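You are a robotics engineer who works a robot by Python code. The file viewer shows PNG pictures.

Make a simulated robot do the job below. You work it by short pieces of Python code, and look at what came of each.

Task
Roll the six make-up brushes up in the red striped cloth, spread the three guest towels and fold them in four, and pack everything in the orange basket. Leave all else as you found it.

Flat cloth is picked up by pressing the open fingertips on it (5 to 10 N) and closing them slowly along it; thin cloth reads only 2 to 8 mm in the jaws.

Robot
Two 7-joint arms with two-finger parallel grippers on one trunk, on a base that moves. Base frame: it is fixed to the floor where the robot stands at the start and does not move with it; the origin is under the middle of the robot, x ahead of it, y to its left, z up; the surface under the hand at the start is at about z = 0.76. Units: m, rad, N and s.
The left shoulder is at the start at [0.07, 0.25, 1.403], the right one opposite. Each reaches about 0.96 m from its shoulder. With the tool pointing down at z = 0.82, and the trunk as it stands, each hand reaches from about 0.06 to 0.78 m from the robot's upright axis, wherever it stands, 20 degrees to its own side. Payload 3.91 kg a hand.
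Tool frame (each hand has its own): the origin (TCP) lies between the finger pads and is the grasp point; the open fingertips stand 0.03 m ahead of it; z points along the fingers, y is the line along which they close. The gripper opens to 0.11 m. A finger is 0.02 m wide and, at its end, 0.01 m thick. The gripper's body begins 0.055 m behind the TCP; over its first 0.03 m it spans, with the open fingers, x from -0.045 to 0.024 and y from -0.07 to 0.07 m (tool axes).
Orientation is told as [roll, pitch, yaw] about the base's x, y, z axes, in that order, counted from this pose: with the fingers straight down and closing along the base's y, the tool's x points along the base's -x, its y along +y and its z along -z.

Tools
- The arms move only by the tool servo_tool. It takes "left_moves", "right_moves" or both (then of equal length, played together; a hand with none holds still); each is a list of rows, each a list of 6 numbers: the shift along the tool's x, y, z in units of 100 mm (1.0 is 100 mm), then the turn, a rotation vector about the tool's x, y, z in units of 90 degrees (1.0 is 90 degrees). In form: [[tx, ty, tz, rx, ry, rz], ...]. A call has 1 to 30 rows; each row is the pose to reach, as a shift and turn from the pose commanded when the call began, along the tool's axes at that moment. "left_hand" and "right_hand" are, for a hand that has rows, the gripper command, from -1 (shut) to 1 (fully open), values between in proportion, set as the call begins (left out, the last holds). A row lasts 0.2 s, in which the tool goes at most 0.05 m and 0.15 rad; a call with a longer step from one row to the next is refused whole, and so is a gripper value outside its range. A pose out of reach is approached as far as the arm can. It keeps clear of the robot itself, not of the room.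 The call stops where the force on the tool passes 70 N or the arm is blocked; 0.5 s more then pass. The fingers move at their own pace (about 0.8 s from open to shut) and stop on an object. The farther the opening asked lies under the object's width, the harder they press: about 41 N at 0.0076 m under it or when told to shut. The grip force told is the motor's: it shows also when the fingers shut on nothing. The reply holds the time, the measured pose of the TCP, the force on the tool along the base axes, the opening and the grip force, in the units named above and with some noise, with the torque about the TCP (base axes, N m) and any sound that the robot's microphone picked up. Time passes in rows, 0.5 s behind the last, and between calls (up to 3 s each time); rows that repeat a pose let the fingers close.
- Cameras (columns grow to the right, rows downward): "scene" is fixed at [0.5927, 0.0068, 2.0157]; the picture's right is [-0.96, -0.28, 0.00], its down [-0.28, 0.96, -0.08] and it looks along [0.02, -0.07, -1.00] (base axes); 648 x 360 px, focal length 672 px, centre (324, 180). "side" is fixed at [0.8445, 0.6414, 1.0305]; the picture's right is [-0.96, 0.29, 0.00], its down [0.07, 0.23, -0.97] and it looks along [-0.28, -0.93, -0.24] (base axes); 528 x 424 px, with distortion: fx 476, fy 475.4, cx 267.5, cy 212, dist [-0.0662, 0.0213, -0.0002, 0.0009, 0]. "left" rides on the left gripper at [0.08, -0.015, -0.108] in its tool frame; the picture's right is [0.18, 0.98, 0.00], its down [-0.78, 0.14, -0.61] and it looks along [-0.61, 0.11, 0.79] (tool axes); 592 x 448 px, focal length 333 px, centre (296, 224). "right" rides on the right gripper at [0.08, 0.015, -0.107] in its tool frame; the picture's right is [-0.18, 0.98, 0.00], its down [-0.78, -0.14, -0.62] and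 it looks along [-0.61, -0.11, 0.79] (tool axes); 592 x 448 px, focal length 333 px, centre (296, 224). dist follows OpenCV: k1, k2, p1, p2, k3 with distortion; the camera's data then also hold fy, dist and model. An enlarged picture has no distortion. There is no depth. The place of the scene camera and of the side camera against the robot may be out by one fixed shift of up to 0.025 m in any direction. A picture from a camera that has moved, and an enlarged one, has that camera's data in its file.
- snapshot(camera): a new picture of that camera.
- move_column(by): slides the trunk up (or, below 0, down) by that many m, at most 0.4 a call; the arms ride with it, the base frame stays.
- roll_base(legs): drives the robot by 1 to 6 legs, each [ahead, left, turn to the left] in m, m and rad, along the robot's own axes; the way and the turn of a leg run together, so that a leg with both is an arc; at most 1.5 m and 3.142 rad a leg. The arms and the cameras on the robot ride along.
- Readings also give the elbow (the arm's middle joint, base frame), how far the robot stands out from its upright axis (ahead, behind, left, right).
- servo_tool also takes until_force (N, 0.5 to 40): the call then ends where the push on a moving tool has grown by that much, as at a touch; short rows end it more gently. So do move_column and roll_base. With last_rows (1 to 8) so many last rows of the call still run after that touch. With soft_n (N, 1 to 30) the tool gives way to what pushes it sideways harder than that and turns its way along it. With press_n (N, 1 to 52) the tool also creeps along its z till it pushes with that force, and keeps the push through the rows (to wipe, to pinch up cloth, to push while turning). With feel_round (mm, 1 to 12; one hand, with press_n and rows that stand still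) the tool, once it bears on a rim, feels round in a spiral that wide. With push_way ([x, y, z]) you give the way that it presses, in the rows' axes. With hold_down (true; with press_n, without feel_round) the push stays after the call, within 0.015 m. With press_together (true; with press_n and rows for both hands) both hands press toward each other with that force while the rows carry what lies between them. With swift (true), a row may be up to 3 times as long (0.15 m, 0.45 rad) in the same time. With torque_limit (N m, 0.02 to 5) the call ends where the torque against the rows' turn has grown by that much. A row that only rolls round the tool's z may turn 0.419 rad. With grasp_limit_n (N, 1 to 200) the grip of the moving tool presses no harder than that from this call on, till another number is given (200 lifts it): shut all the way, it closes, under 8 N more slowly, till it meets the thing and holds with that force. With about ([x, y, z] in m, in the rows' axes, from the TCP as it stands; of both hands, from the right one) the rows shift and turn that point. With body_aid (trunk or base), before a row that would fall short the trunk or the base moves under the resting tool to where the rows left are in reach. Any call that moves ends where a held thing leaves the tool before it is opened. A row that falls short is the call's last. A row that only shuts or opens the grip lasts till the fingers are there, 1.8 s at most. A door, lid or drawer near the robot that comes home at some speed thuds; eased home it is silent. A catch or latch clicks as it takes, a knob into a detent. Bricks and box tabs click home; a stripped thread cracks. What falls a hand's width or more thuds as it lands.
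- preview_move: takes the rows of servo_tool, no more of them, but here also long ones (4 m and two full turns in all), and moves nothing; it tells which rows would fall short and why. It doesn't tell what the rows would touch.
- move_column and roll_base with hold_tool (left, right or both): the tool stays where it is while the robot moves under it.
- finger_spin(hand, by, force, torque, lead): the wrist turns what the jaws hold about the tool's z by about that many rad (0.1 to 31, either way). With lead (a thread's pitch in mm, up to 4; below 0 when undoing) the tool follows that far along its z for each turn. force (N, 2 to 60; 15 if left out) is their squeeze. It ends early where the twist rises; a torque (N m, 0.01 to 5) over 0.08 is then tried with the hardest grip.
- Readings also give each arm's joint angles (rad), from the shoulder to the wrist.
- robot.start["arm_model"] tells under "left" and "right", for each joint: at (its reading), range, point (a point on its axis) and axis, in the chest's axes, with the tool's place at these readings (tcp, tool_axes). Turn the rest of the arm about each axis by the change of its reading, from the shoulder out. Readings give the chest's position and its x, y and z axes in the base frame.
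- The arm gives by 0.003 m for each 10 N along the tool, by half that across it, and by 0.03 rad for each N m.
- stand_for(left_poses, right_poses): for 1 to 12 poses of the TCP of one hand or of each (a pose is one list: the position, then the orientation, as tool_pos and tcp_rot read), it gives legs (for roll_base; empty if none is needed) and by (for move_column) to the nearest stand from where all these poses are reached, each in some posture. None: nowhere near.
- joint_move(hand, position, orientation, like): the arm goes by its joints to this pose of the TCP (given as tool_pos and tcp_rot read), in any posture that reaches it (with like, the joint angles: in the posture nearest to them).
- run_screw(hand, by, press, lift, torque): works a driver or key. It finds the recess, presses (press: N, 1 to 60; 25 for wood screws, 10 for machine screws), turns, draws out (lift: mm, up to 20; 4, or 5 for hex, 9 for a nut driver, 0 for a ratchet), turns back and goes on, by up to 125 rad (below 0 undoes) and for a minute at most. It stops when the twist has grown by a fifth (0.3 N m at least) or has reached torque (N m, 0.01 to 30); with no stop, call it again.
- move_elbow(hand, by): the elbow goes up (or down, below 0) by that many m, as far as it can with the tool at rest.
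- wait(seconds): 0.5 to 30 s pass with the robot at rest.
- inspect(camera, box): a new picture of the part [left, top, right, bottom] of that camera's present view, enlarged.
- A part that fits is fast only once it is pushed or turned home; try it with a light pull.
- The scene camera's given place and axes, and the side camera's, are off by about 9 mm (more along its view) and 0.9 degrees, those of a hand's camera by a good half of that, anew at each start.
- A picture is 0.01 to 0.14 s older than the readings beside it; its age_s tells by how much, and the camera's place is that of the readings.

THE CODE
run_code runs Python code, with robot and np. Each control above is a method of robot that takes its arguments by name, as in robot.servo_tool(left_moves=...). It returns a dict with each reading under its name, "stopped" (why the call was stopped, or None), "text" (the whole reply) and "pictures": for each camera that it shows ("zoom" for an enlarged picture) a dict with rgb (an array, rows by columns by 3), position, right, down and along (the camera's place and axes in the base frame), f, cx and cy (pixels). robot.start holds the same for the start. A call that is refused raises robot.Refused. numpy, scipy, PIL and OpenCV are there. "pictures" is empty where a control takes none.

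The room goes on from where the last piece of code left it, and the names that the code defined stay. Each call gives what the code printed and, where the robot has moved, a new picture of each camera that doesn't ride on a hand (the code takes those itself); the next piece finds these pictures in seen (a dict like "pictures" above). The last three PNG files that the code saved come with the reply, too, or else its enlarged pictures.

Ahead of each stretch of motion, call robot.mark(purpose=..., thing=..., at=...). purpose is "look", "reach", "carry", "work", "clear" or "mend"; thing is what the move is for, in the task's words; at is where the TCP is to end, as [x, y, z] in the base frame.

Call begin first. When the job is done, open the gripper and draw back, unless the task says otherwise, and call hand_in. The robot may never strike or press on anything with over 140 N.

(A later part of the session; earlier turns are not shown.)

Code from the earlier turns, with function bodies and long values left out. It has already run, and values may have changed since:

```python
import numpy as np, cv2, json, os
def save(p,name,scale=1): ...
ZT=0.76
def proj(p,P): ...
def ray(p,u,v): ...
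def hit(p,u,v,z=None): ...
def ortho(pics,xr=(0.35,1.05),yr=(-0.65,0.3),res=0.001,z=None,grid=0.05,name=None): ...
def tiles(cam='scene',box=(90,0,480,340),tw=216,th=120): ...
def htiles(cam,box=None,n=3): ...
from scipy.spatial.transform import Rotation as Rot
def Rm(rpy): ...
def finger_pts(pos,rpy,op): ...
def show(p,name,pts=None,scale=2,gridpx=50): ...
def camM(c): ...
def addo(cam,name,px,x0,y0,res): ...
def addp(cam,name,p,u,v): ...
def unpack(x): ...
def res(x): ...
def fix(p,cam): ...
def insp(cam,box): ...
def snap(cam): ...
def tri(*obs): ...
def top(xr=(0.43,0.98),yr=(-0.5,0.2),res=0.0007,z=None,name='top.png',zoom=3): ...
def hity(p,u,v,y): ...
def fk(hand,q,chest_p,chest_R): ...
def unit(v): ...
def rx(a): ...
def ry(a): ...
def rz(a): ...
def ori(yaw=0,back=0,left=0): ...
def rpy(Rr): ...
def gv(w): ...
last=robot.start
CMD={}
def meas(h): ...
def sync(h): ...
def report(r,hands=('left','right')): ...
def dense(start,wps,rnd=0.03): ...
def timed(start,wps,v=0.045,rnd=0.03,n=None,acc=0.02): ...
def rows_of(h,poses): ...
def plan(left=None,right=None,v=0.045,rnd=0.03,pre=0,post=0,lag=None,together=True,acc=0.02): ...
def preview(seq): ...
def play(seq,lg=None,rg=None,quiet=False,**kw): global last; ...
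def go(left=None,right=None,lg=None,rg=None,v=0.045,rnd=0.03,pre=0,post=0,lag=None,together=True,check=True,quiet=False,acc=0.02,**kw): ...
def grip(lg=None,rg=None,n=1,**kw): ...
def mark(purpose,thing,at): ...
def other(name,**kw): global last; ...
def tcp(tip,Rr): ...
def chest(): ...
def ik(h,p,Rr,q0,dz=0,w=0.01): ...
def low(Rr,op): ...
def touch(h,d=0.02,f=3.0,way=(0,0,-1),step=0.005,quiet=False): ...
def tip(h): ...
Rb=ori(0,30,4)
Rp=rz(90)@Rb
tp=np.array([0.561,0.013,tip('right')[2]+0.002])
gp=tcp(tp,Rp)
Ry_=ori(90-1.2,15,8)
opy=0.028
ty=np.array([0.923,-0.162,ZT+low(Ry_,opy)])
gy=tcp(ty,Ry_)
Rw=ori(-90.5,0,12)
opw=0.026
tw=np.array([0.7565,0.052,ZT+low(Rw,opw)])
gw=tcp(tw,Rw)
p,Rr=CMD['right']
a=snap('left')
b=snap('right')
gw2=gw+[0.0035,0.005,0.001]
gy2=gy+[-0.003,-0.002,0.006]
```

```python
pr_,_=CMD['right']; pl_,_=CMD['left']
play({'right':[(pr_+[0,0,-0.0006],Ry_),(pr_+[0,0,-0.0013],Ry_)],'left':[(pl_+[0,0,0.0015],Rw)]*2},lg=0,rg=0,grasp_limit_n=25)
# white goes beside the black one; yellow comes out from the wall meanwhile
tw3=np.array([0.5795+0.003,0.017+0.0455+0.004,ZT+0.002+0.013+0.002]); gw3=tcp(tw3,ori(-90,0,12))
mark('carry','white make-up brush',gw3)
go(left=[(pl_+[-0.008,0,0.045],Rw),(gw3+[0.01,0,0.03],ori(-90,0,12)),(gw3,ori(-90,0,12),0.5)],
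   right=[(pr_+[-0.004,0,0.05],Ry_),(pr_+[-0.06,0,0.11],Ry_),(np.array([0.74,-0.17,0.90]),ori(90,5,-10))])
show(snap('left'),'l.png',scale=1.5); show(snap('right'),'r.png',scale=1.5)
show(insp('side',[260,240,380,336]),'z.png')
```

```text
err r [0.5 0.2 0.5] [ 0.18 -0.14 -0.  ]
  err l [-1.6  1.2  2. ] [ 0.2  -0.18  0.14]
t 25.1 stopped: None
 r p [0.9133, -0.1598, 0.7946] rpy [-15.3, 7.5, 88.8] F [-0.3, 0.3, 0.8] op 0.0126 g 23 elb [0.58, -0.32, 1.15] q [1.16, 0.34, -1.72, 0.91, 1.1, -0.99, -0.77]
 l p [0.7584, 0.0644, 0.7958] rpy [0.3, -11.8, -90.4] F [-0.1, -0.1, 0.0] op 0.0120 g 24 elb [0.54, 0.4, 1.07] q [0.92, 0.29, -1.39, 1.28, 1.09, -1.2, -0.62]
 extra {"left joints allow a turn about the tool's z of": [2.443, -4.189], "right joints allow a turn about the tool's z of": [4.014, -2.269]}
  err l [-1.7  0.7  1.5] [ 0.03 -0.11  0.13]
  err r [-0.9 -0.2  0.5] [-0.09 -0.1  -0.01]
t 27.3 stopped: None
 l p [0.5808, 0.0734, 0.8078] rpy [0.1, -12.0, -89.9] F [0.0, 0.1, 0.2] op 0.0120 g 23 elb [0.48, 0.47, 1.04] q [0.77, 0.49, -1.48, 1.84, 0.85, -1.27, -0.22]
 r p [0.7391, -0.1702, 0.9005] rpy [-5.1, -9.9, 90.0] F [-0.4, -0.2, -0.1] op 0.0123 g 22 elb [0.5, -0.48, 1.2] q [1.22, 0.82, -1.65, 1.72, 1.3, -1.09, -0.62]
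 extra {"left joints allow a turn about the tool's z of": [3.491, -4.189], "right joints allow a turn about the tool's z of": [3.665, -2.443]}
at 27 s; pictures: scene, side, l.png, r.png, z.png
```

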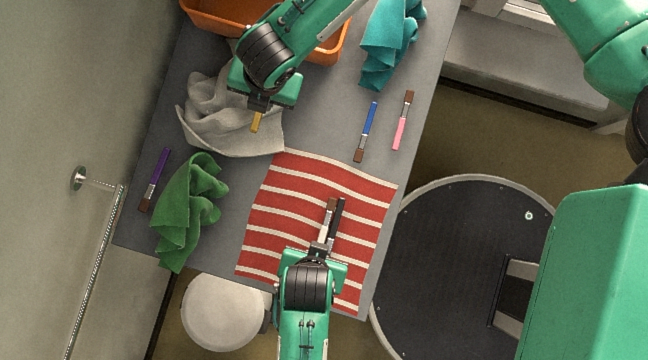

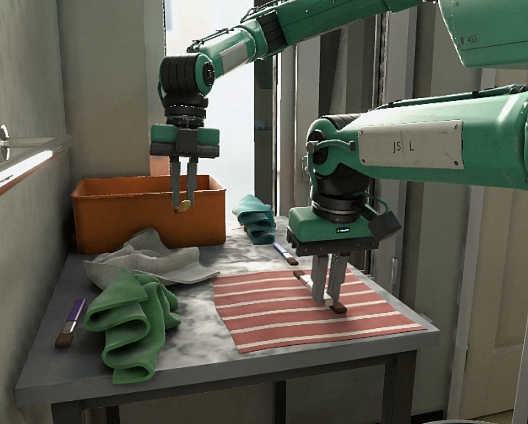

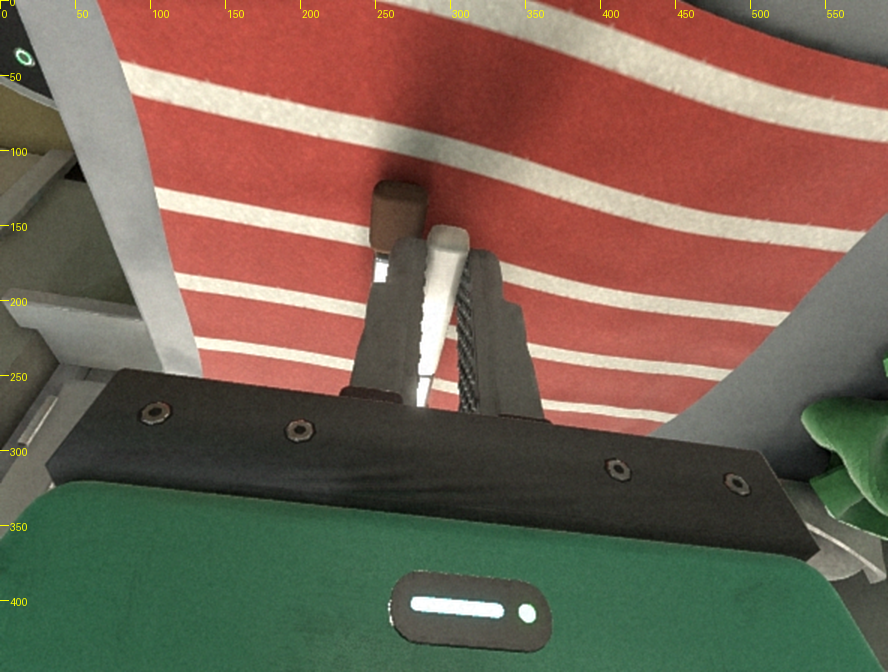

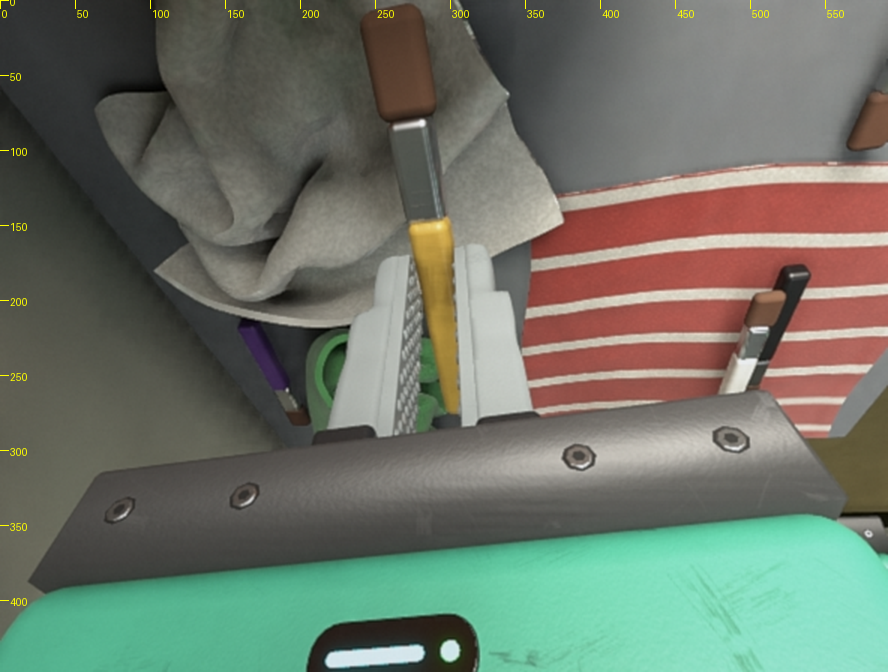

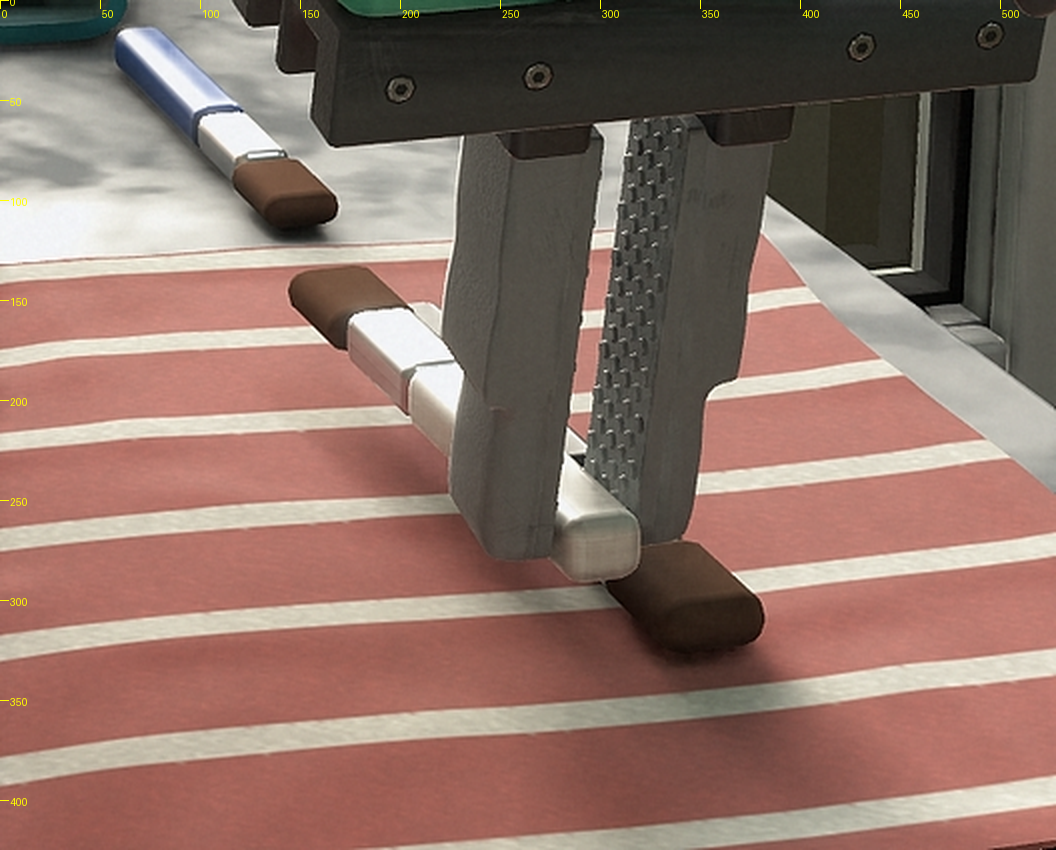

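```python
_play=play
def play(seq,lg=None,rg=None,quiet=False,**kw):
    r=_play(seq,lg,rg,quiet,**kw)
    for h in seq:
        if np.linalg.norm(r[h+'_contact_force'])<3.0: CMD[h]=(meas(h)[0],CMD[h][1])
    return r
def report(r,hands=('left','right')):
    s='t %.1f stopped: %s'%(r['t'],r['stopped'])
    for h in hands:
        s+='\n %s p %s rpy %s F %s op %.4f g %.0f elb %s q %s'%(h[0],np.round(r[h+'_tool_pos'],4).tolist(),np.degrees(r[h+'_tcp_rot']).round(1).tolist(),r[h+'_contact_force'],r[h+'_opening'],r[h+'_finger_force'],np.round(r[h+'_elbow'],2).tolist(),np.round(r[h+'_joint angles'],2).tolist())
    ex={k:v for k,v in r.items() if k not in robot.start and 'joints allow' not in k and not k.startswith('stopped')}
    if ex: s+='\n extra %s'%ex
    print(s)
for h in('left','right'): sync(h)
_=top((0.52,0.64),(-0.07,0.10),0.0002,0.780,zoom=6)
```

```text
at 27 s; pictures: top.png
```

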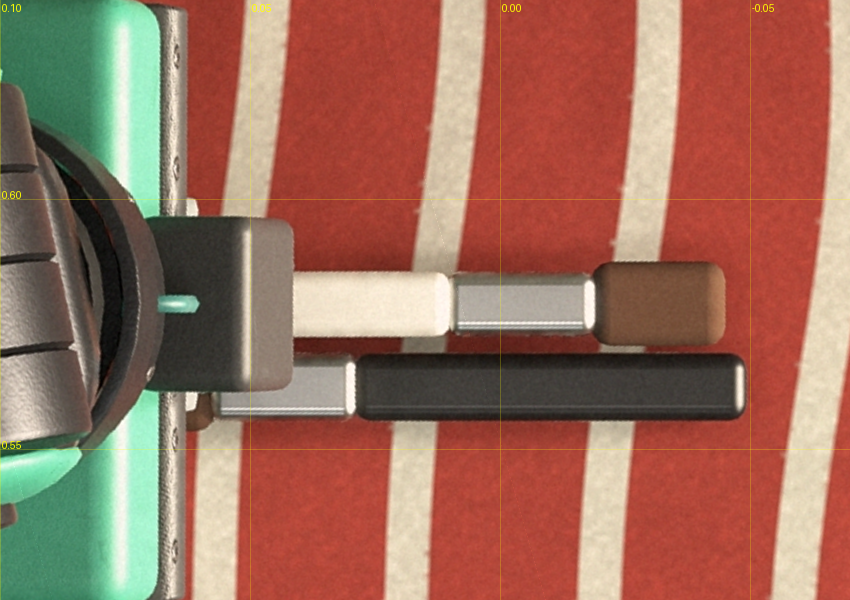

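```python
p,Rr=CMD['left']
play({'left':[(p+[-0.0005,0,-0.003],Rr)]},quiet=True)
mark('clear','white make-up brush',[0.56,0.21,0.90])
grip(lg=0.020,quiet=True)
p,Rr=CMD['left']
Ry2=ori(90,6,8); ty3=np.array([0.5975,0.017+0.010,0.7785]); gy3=tcp(ty3,Ry2)
mark('carry','yellow make-up brush',gy3)
go(left=[(p+[0,0.005,0.04],Rr),(np.array([0.55,0.22,0.89]),ori(-90,0,10))],right=[(gy3+[0.01,-0.03,0.045],Ry2),(gy3,Ry2,0.5)],lag={'right':3})
show(snap('right'),'r.png',scale=1.5)
show(insp('side',[260,240,380,336]),'z.png')
_=top((0.52,0.64),(-0.07,0.10),0.0002,0.776,zoom=6)
```

```text
err l [ 1.1 -0.2  0.6] [-0.2  -0.23  0.26]
  err r [-0.7 -0.1  0.2] [ 0.04  0.1  -0.  ]
t 32.0 stopped: None
 l p [0.5511, 0.2198, 0.8906] rpy [0.2, -10.2, -89.8] F [-0.1, 0.1, 0.1] op 0.0199 g 0 elb [0.43, 0.6, 1.12] q [0.81, 0.9, -1.4, 2.19, 0.98, -1.31, -0.3]
 r p [0.5937, 0.0311, 0.8082] rpy [-5.9, 8.0, 90.0] F [-0.2, 0.2, -0.6] op 0.0123 g 22 elb [0.57, -0.3, 1.11] q [1.06, 0.29, -1.84, 1.75, 0.89, -1.44, 0.05]
at 32 s; pictures: scene, side, r.png, z.png, top.png
```

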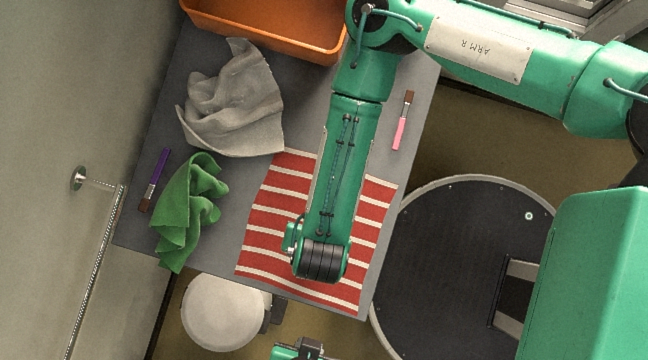

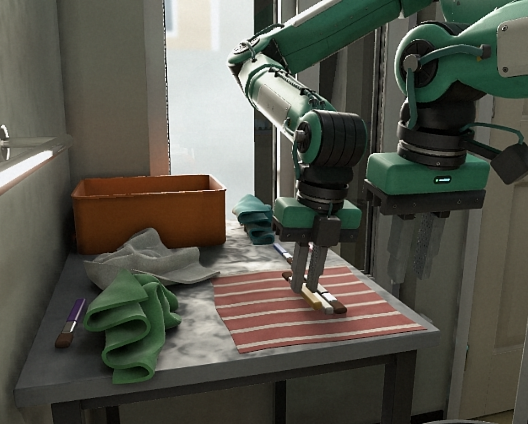

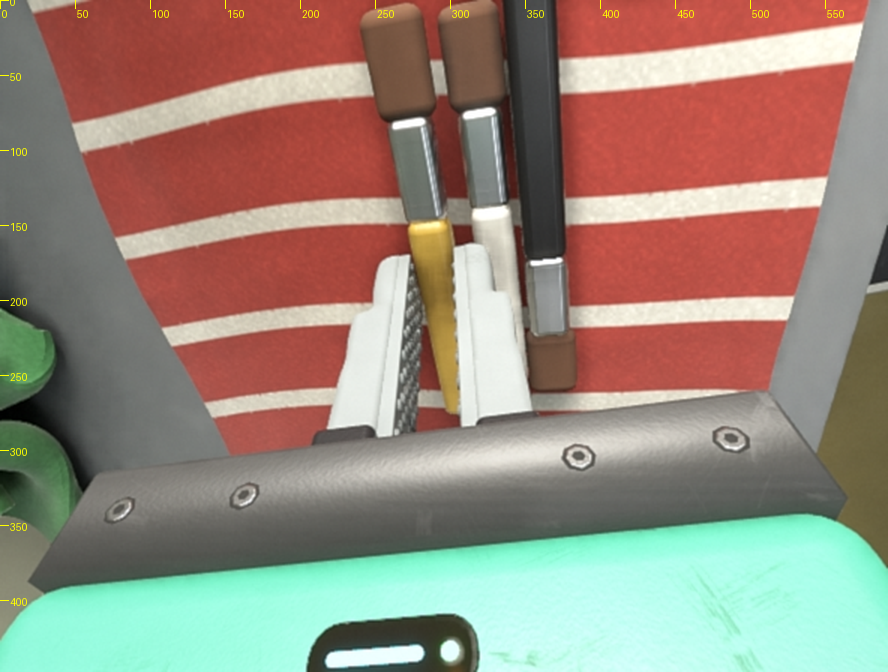

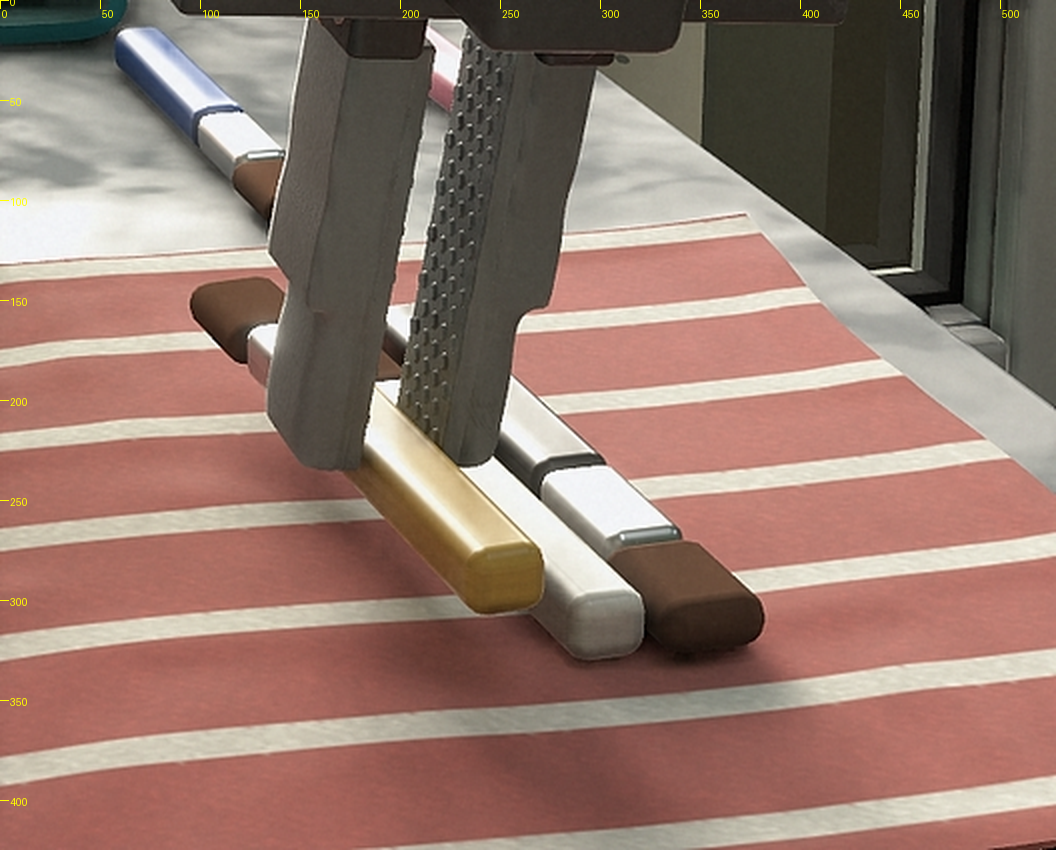

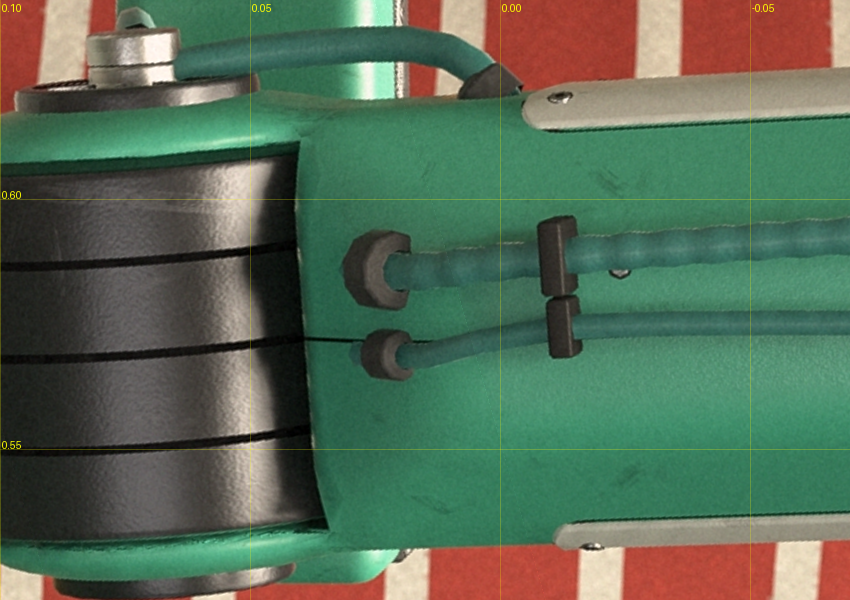

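```python
p,Rr=CMD['right']
play({'right':[(p+[0.0003,0,-0.002],Rr)]},quiet=True)
mark('clear','yellow make-up brush',p+[0,0,0.04])
grip(rg=0.028,quiet=True)
Rq=ori(90-5.1,10,-18); opq=0.028
tq=np.array([0.9065-0.003,-0.001,ZT+low(Rq,opq)]); gq=tcp(tq,Rq)
mark('reach','purple make-up brush',gq)
p,Rr=CMD['right']
go(right=[(p+[0.005,-0.005,0.05],Rr),(np.array([0.80,-0.02,0.885]),Rq),(gq+[-0.012,-0.008,0.06],Rq)])
b=snap('right'); ortho([b],xr=(0.82,0.98),yr=(-0.10,0.10),res=0.0003,z=0.768,grid=0.02,name='r.png')
show(insp('side',[0,100,240,380]),'z.png')
_=top((0.52,0.64),(-0.07,0.10),0.0002,0.770,zoom=6)
```

```text
err r [-0.2  0.6 -0.6] [-0.01  0.12  0.03]
t 36.2 stopped: None
 r p [0.8861, -0.0175, 0.8534] rpy [-8.2, -18.8, 84.7] F [-0.7, 0.0, 0.6] op 0.0283 g 0 elb [0.58, -0.31, 1.14] q [1.13, 0.32, -1.5, 1.06, 1.36, -0.96, -0.74]
at 36 s; pictures: scene, side, r.png, z.png, top.png
```

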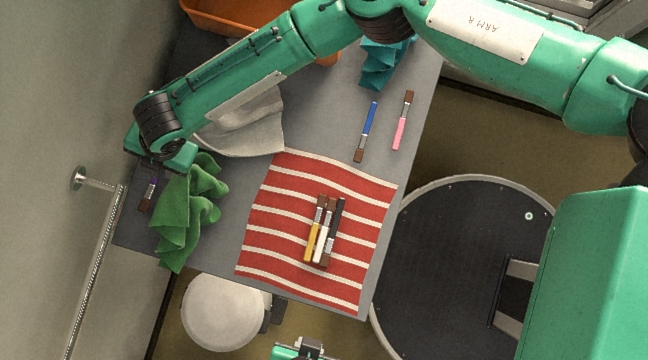

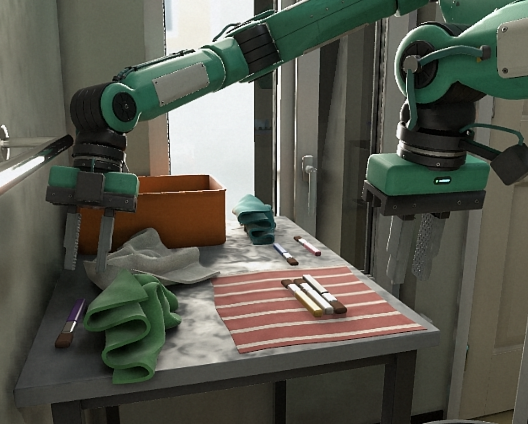

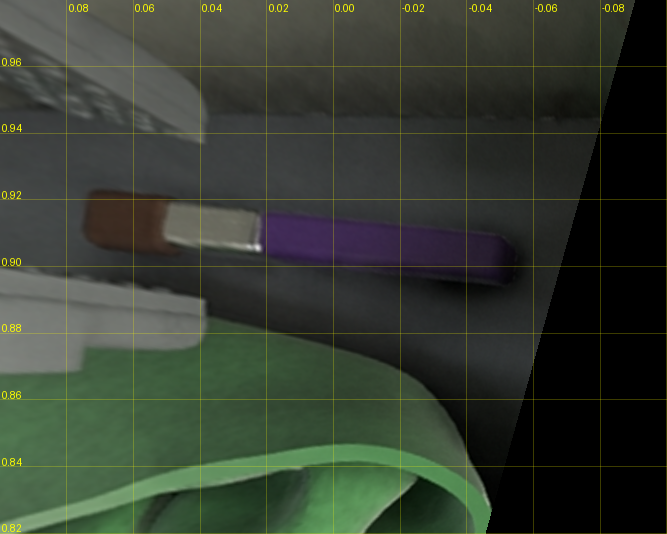

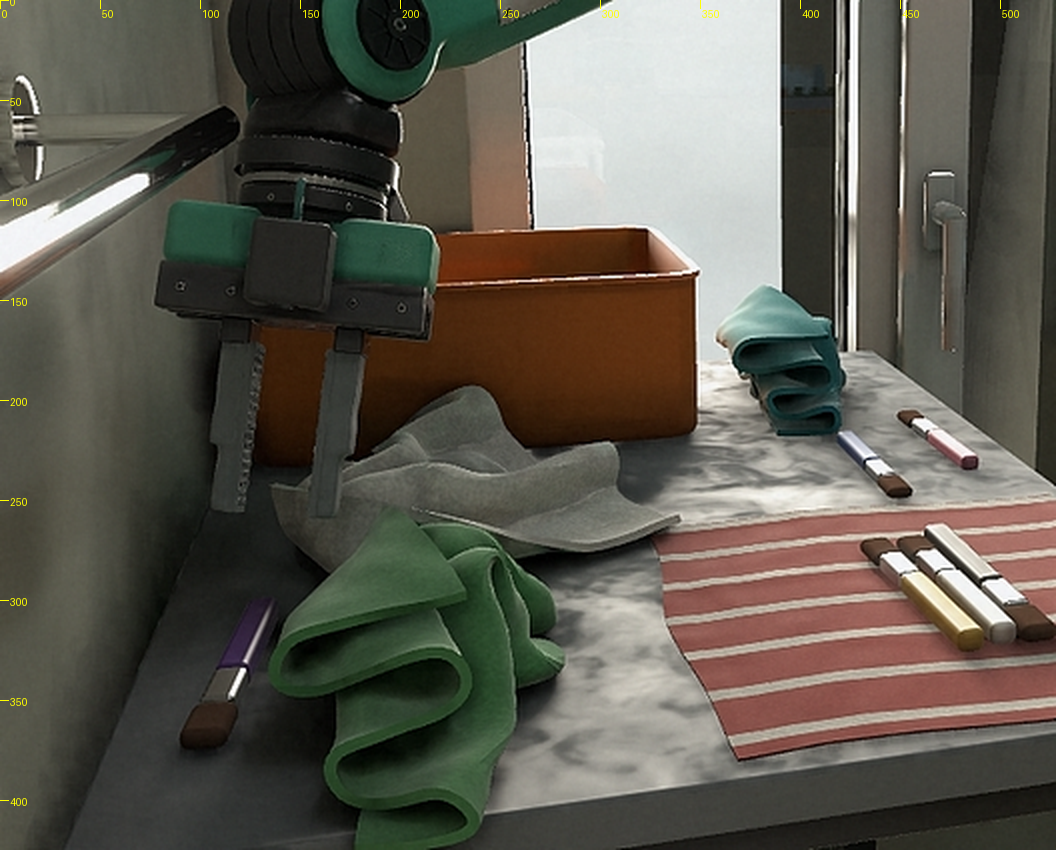

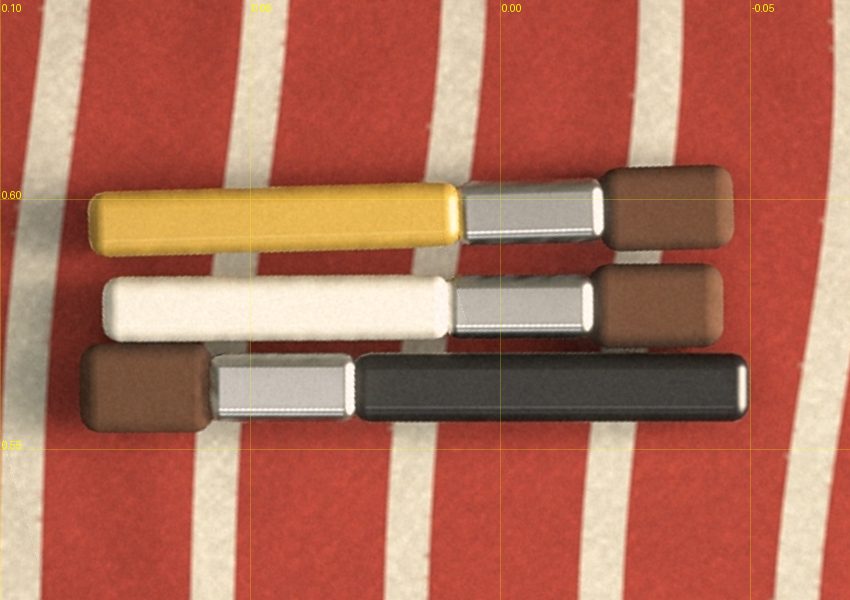

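```python
gq2=gq+[0.0025,-0.002,0]
mark('reach','purple make-up brush',gq2)
go(right=[(gq2+[0,0,0.005],Rq,0.6)],quiet=True)
touch('right',0.012,step=0.004)
print(tip('right'),tq); zpick=tip('right')[2]
p,Rr=CMD['right']
play({'right':[(p+[0,0,0.0],Rq),(p+[0,0,-0.0005],Rq)]},rg=0,grasp_limit_n=25)
Rq2=ori(90,3,-18); tq3=np.array([0.5795,0.017-0.015-0.001,zpick+0.0115+0.002]); gq3=tcp(tq3,Rq2)
mark('carry','purple make-up brush',gq3)
go(right=[(p+[-0.004,-0.008,0.06],Rq),(np.array([0.80,-0.02,0.885]),Rq),(gq3+[0.02,0,0.045],Rq2),(gq3,Rq2,0.5)])
show(snap('right'),'r.png',scale=1.5)
show(insp('side',[260,240,380,336]),'z.png')
```

```text
err r [0.5 0.1 6.2] [-0.1   0.35  0.05]
t 38.6 stopped: stopped in row 3 (right hand): the force on the tool changed by as much as was asked; the commanded pose now lies on the row's line, as far along as the tool got
 r p [0.9008, -0.012, 0.7929] rpy [-8.0, -18.7, 84.6] F [-1.7, -0.4, 1.9] op 0.0283 g 0 elb [0.58, -0.26, 1.11] q [1.05, 0.2, -1.47, 0.79, 1.39, -0.9, -0.91]
[ 0.90582948 -0.0029161   0.76475418] [ 0.9035     -0.001       0.76591683]
  err r [ 0.  -0.4 -0. ] [ 0.08 -0.16  0.05]
t 39.6 stopped: None
 r p [0.9008, -0.0124, 0.7924] rpy [-8.5, -18.9, 84.8] F [-1.2, -0.8, 1.9] op 0.0134 g 24 elb [0.58, -0.26, 1.11] q [1.05, 0.2, -1.47, 0.8, 1.38, -0.89, -0.91]
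  err r [ 0.1 -0.3 -0.9] [ 0.22 -0.31 -0.09]
t 43.3 stopped: None
 r p [0.578, -0.0086, 0.8058] rpy [-3.3, -18.2, 90.0] F [-0.6, 0.1, 2.3] op 0.0129 g 23 elb [0.49, -0.42, 1.09] q [0.9, 0.62, -1.68, 1.92, 0.86, -1.0, -0.14]
at 43 s; pictures: scene, side, r.png, z.png
```

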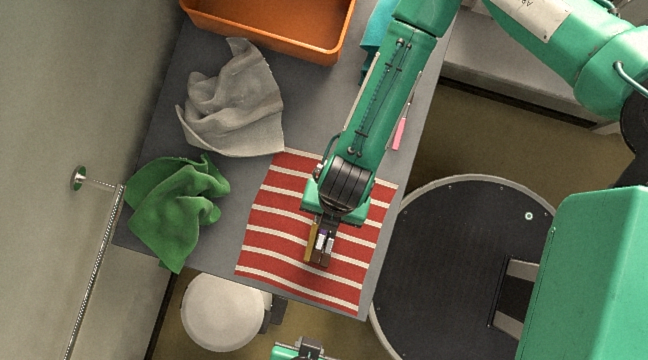

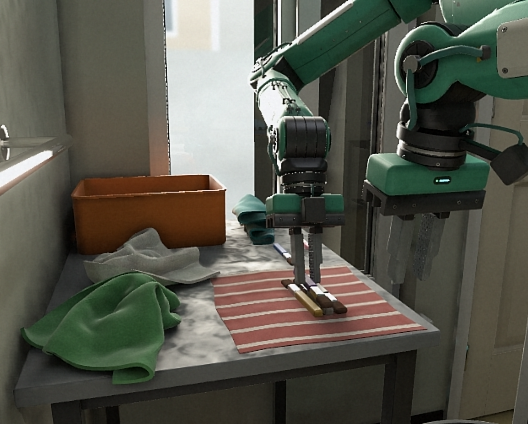

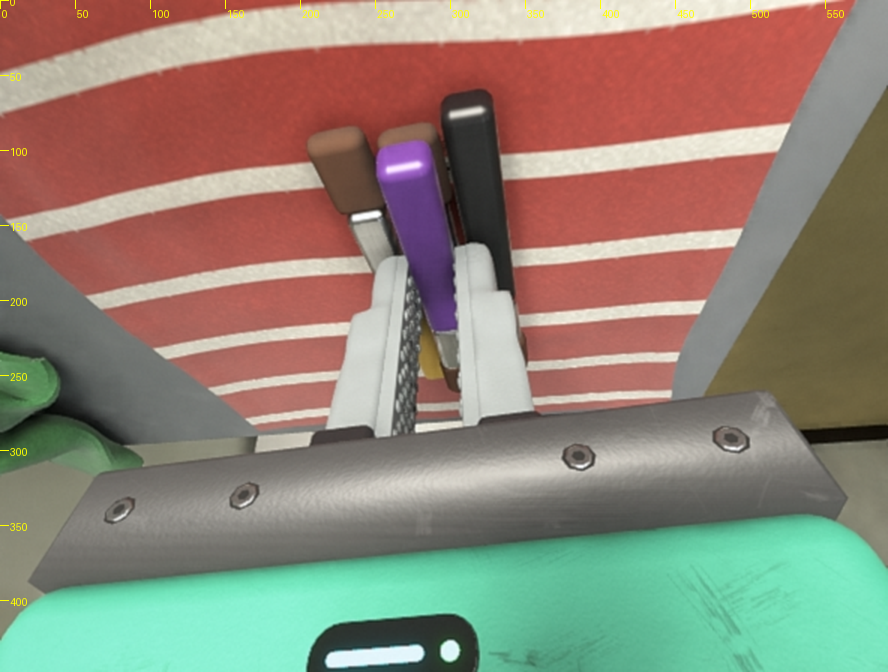

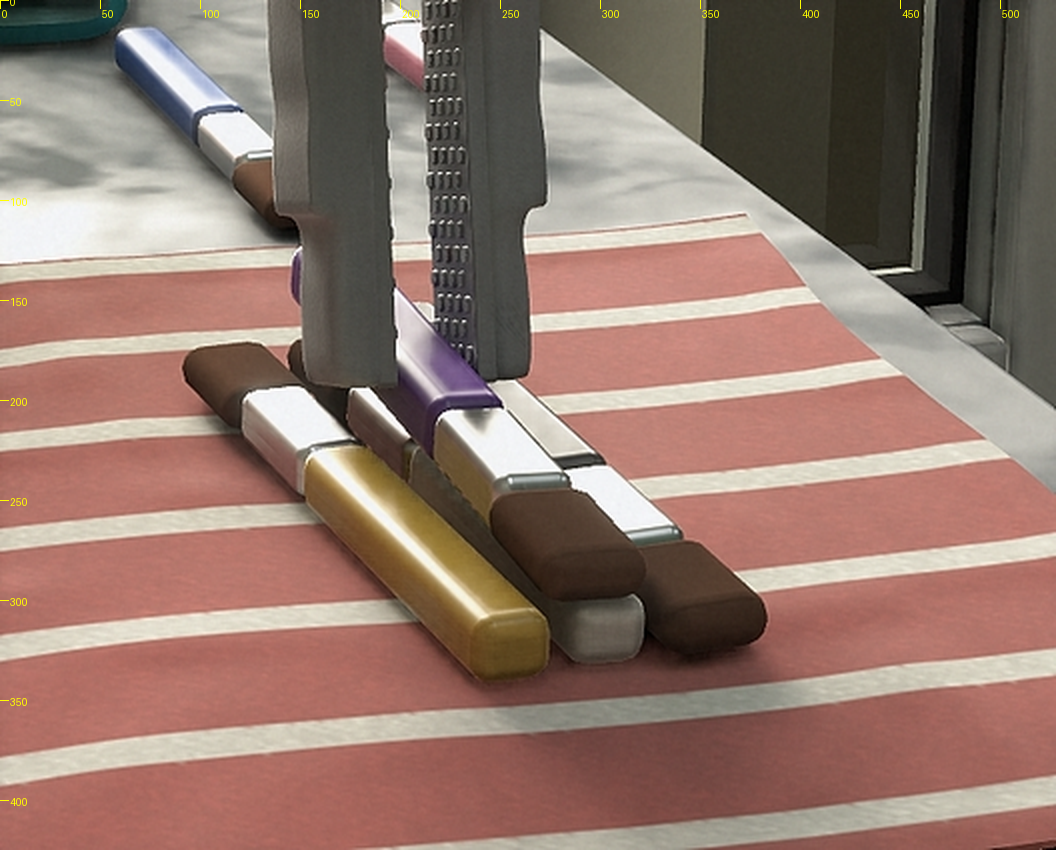

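```python
p,Rr=CMD['right']
mark('clear','purple make-up brush',p+[0,0,0.04])
play({'right':[(p+[0,0,0.001],Rr)]},rg=0.026,quiet=True)
Rl=ori(90-0.9,0,0); tb=np.array([0.554-0.001,-0.183-0.002,ZT+0.0035]); gb=tcp(tb,Rl)
mark('reach','blue make-up brush',gb)
p,Rr=CMD['right']
go(right=[(p+[0,-0.008,0.035],Rr),(gb+[0,0.01,0.05],Rl),(gb,Rl,0.5)])
show(snap('right'),'r.png',scale=1.5)
show(insp('side',[260,220,380,316]),'z.png')
_=top((0.52,0.64),(-0.07,0.10),0.0002,0.780,zoom=6)
```

```text
err r [ 0.4 -0.3 -1. ] [ 0.28 -0.41  0.11]
t 46.2 stopped: None
 r p [0.5534, -0.1853, 0.7925] rpy [-0.4, -0.3, 89.2] F [0.1, 0.1, 0.0] op 0.0260 g 0 elb [0.44, -0.5, 1.15] q [0.95, 0.9, -1.77, 2.0, 0.87, -1.14, -0.26]
at 46 s; pictures: scene, side, r.png, z.png, top.png
```

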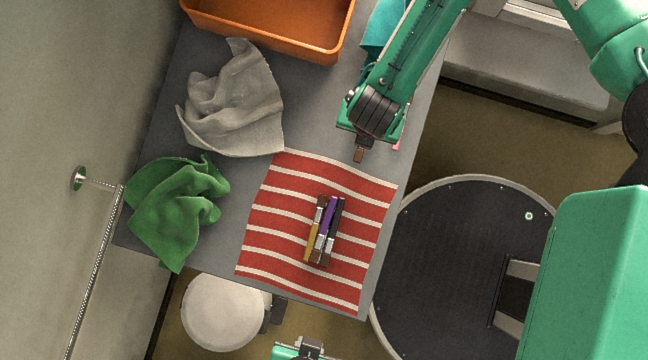

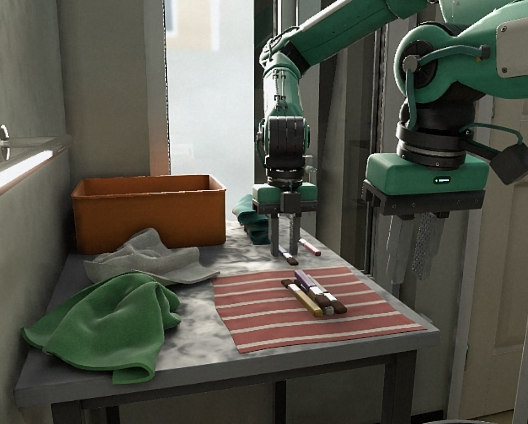

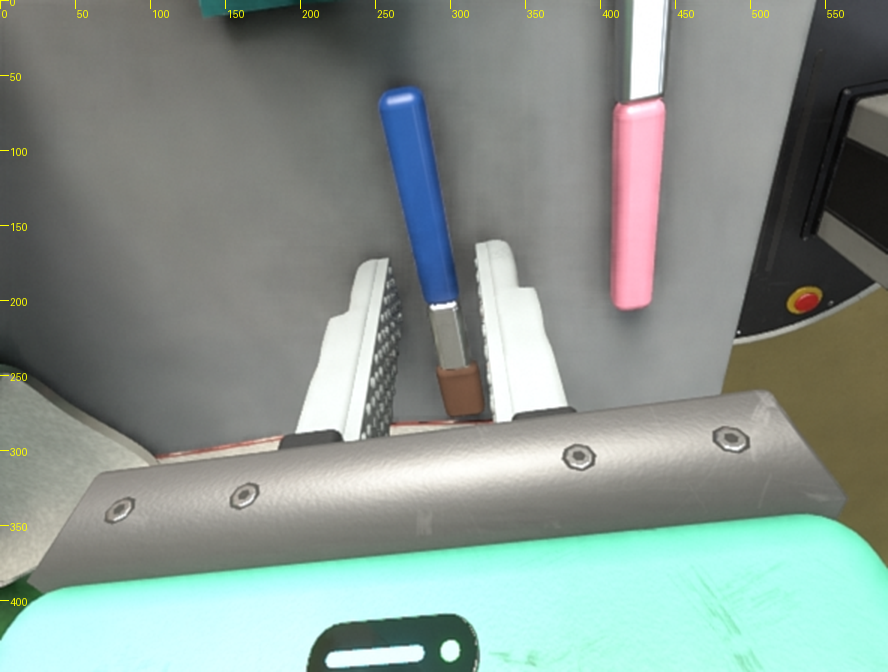

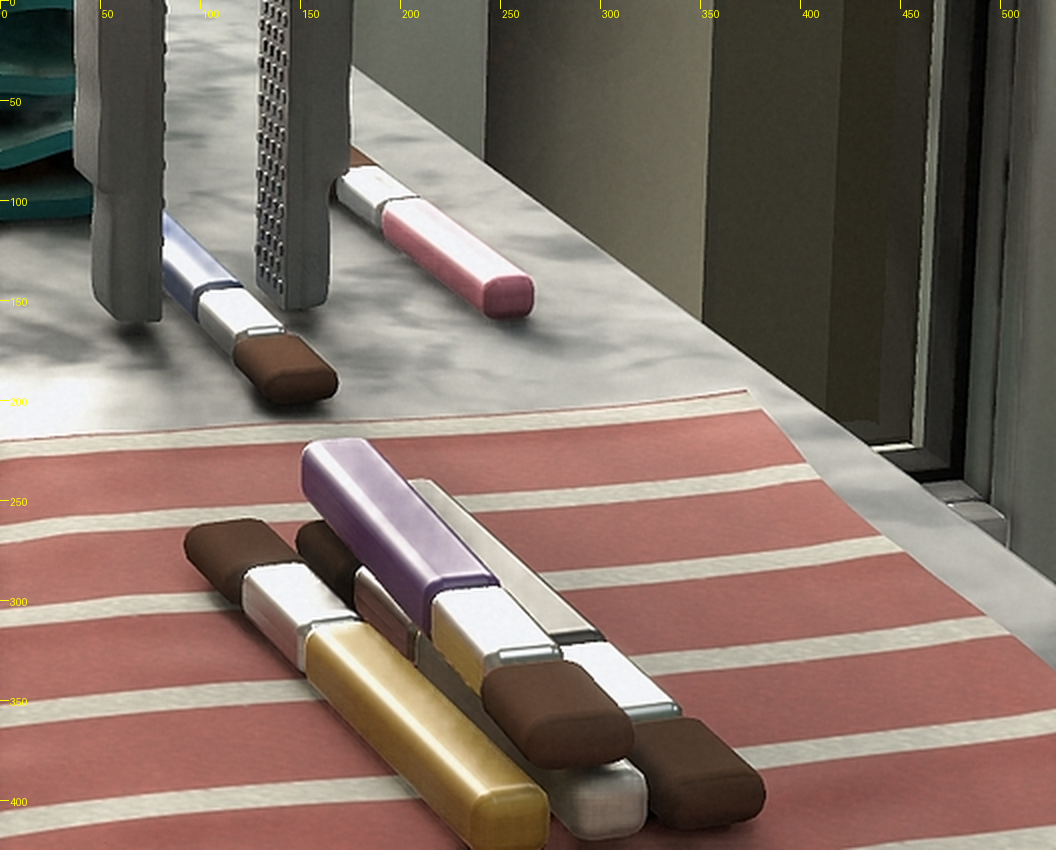

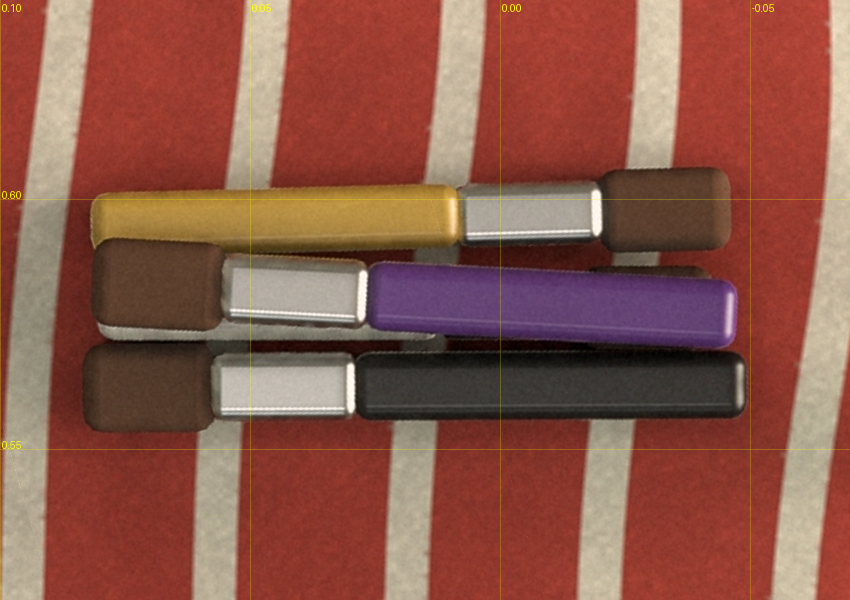

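```python
LOG=[]
def play(seq,lg=None,rg=None,quiet=False,**kw):
    q0={h:np.array(last[h+'_joint angles']) for h in seq}; c0=chest()
    r=_play(seq,lg,rg,quiet,**kw)
    for h in seq:
        if np.linalg.norm(r[h+'_contact_force'])<3.0: CMD[h]=(meas(h)[0],CMD[h][1])
        if not r['stopped'] and len(seq[h])>5: LOG.append((h,q0[h],c0,seq[h],np.array(r[h+'_joint angles']),np.array(r[h+'_elbow'])))
    return r
p,Rr=CMD['right']
grip(rg=0,grasp_limit_n=20)
Rl2=ori(90-0.5,0,0); tb3=np.array([0.5630,0.017-0.004,ZT+0.0015+0.0115+0.012+0.002]); gb3=tcp(tb3,Rl2)
mark('carry','blue make-up brush',gb3)
go(right=[(p+[0,0.015,0.05],Rr),(gb3+[0,-0.03,0.03],Rl2),(gb3,Rl2,0.4)])
show(snap('right'),'r.png',scale=1.5)
show(insp('side',[260,240,380,336]),'z.png')
```

```text
err r [0.2 0.4 0.1] [ 0.4  -0.18  0.05]
t 47.5 stopped: None
 r p [0.5536, -0.1849, 0.7926] rpy [-0.2, -0.4, 89.2] F [-0.5, -0.2, 1.1] op 0.0115 g 18 elb [0.44, -0.5, 1.15] q [0.95, 0.9, -1.77, 2.0, 0.88, -1.15, -0.27]
 extra {'left_mean force': [-0.13, -0.08, 0.08], 'right_mean force': [-0.14, -0.08, 0.29]}
  err r [-0.1 -0.1  0.9] [ 0.17 -0.12  0.11]
t 49.9 stopped: None
 r p [0.5629, 0.0129, 0.8179] rpy [-0.1, -0.2, 89.6] F [-0.1, -0.4, 0.2] op 0.0115 g 18 elb [0.54, -0.35, 1.09] q [0.97, 0.43, -1.72, 1.88, 0.91, -1.38, -0.02]
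at 50 s; pictures: scene, side, r.png, z.png
```

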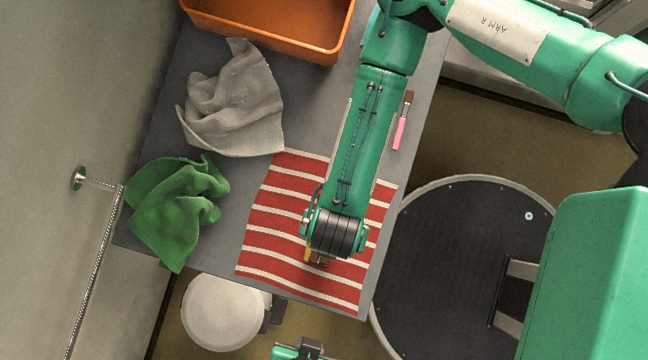

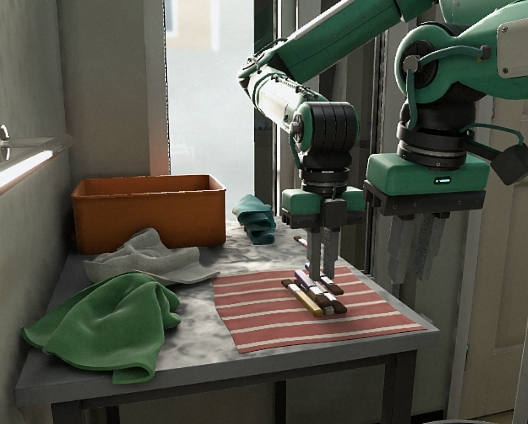

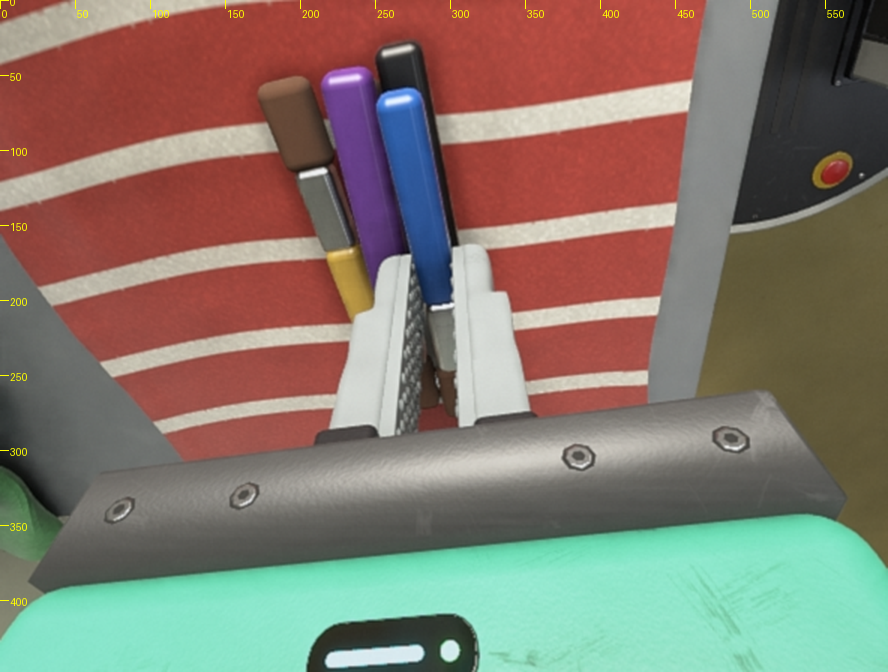

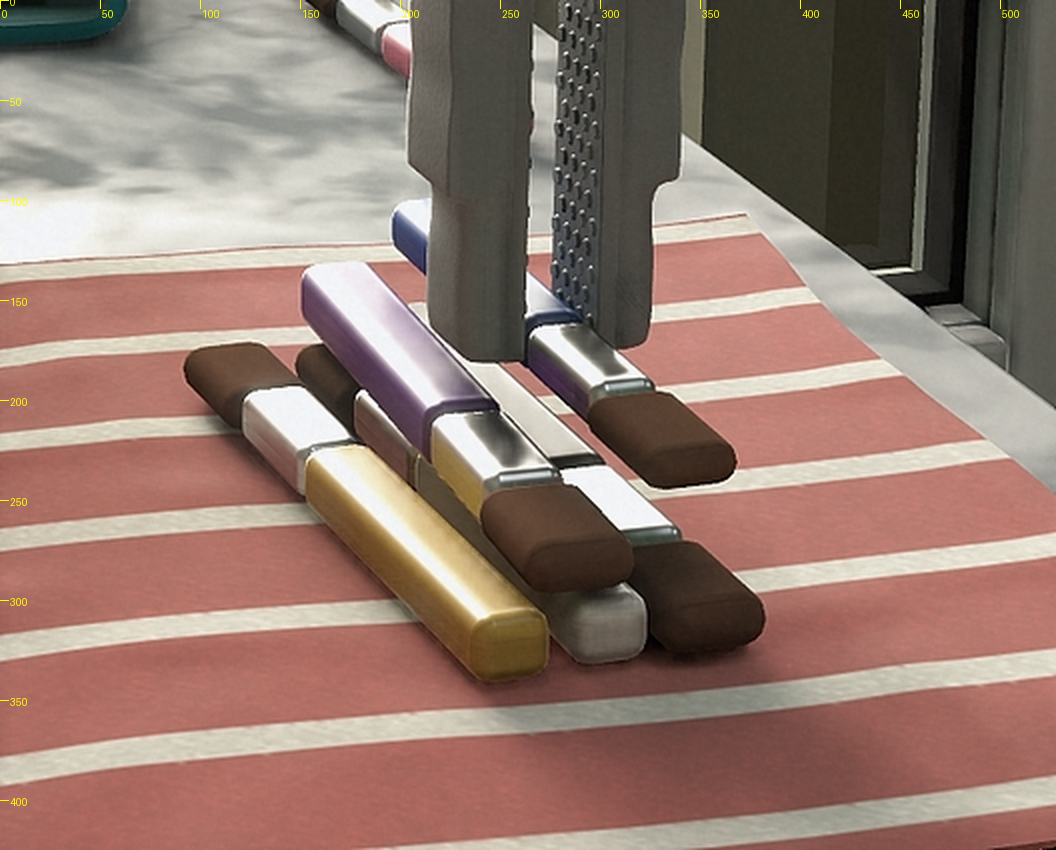

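```python
p,Rr=CMD['right']
play({'right':[(p+[0.0003,0,-0.003],Rr)]},quiet=True)
mark('clear','blue make-up brush',p+[0,0,0.03])
grip(rg=0.026,quiet=True)
def jac(h,q,c):
    a,b,pts=fk(h,q,*c); J=np.zeros((6,7))
    for i in range(7):
        dq=np.zeros(7); dq[i]=1e-5; a2,b2,_=fk(h,q+dq,*c)
        J[:3,i]=(a2-a)/1e-5; J[3:,i]=Rot.from_matrix(b2@b.T).as_rotvec()/1e-5
    return a,b,pts,J
def simq(h,poses,q0=None,c=None,W=None):
    q=np.array(last[h+'_joint angles'] if q0 is None else q0,float); c=c or chest(); out=[]
    Wi=np.diag(1/np.asarray(W if W is not None else np.ones(7),float))
    for p,Rr in poses:
        for it in range(4):
            a,b,pts,J=jac(h,q,c); e=np.r_[p-a,Rot.from_matrix(Rr@b.T).as_rotvec()]*(1/(3-it) if it<2 else 1)
            q=q+Wi@J.T@np.linalg.solve(J@Wi@J.T+1e-5*np.eye(6),e)
        out.append((q.copy(),fk(h,q,*c)[2]))
    return out
for h,q0,c0,ps,q1,el in LOG:
    o=simq(h,ps,q0,c0); print(o[-1][0].round(2),q1.round(2),o[-1][1][3].round(3),el)
Rk=ori(90,0,22); tk=np.array([0.4936-0.0005,-0.212-0.002,ZT+low(Rk,0.026)+0.002]); gk=tcp(tk,Rk)
p,Rr=CMD['right']
wp=[(p+[0,-0.003,0.03],Rr),(gk+[0.01,0.02,0.06],Rk),(gk,Rk,0.5)]
o=simq('right',plan(right=wp)['right']); print(np.array([x[1][3] for x in o]).round(3)[::2], o[-1][0].round(2))
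show(insp('side',[260,240,380,336]),'z.png')
```

```text
[ 0.97  0.43 -1.72  1.86  0.92 -1.38 -0.02] [ 0.97  0.43 -1.72  1.88  0.91 -1.38 -0.02] [ 0.536 -0.347  1.09 ] [ 0.5352 -0.35    1.0891]
[[ 0.539 -0.349  1.096]
 [ 0.532 -0.386  1.117]
 [ 0.512 -0.43   1.136]
 [ 0.49  -0.461  1.146]
 [ 0.479 -0.465  1.134]] [ 0.98  0.77 -1.95  2.07  0.75 -1.54 -0.01]
at 51 s; pictures: scene, side, z.png
```

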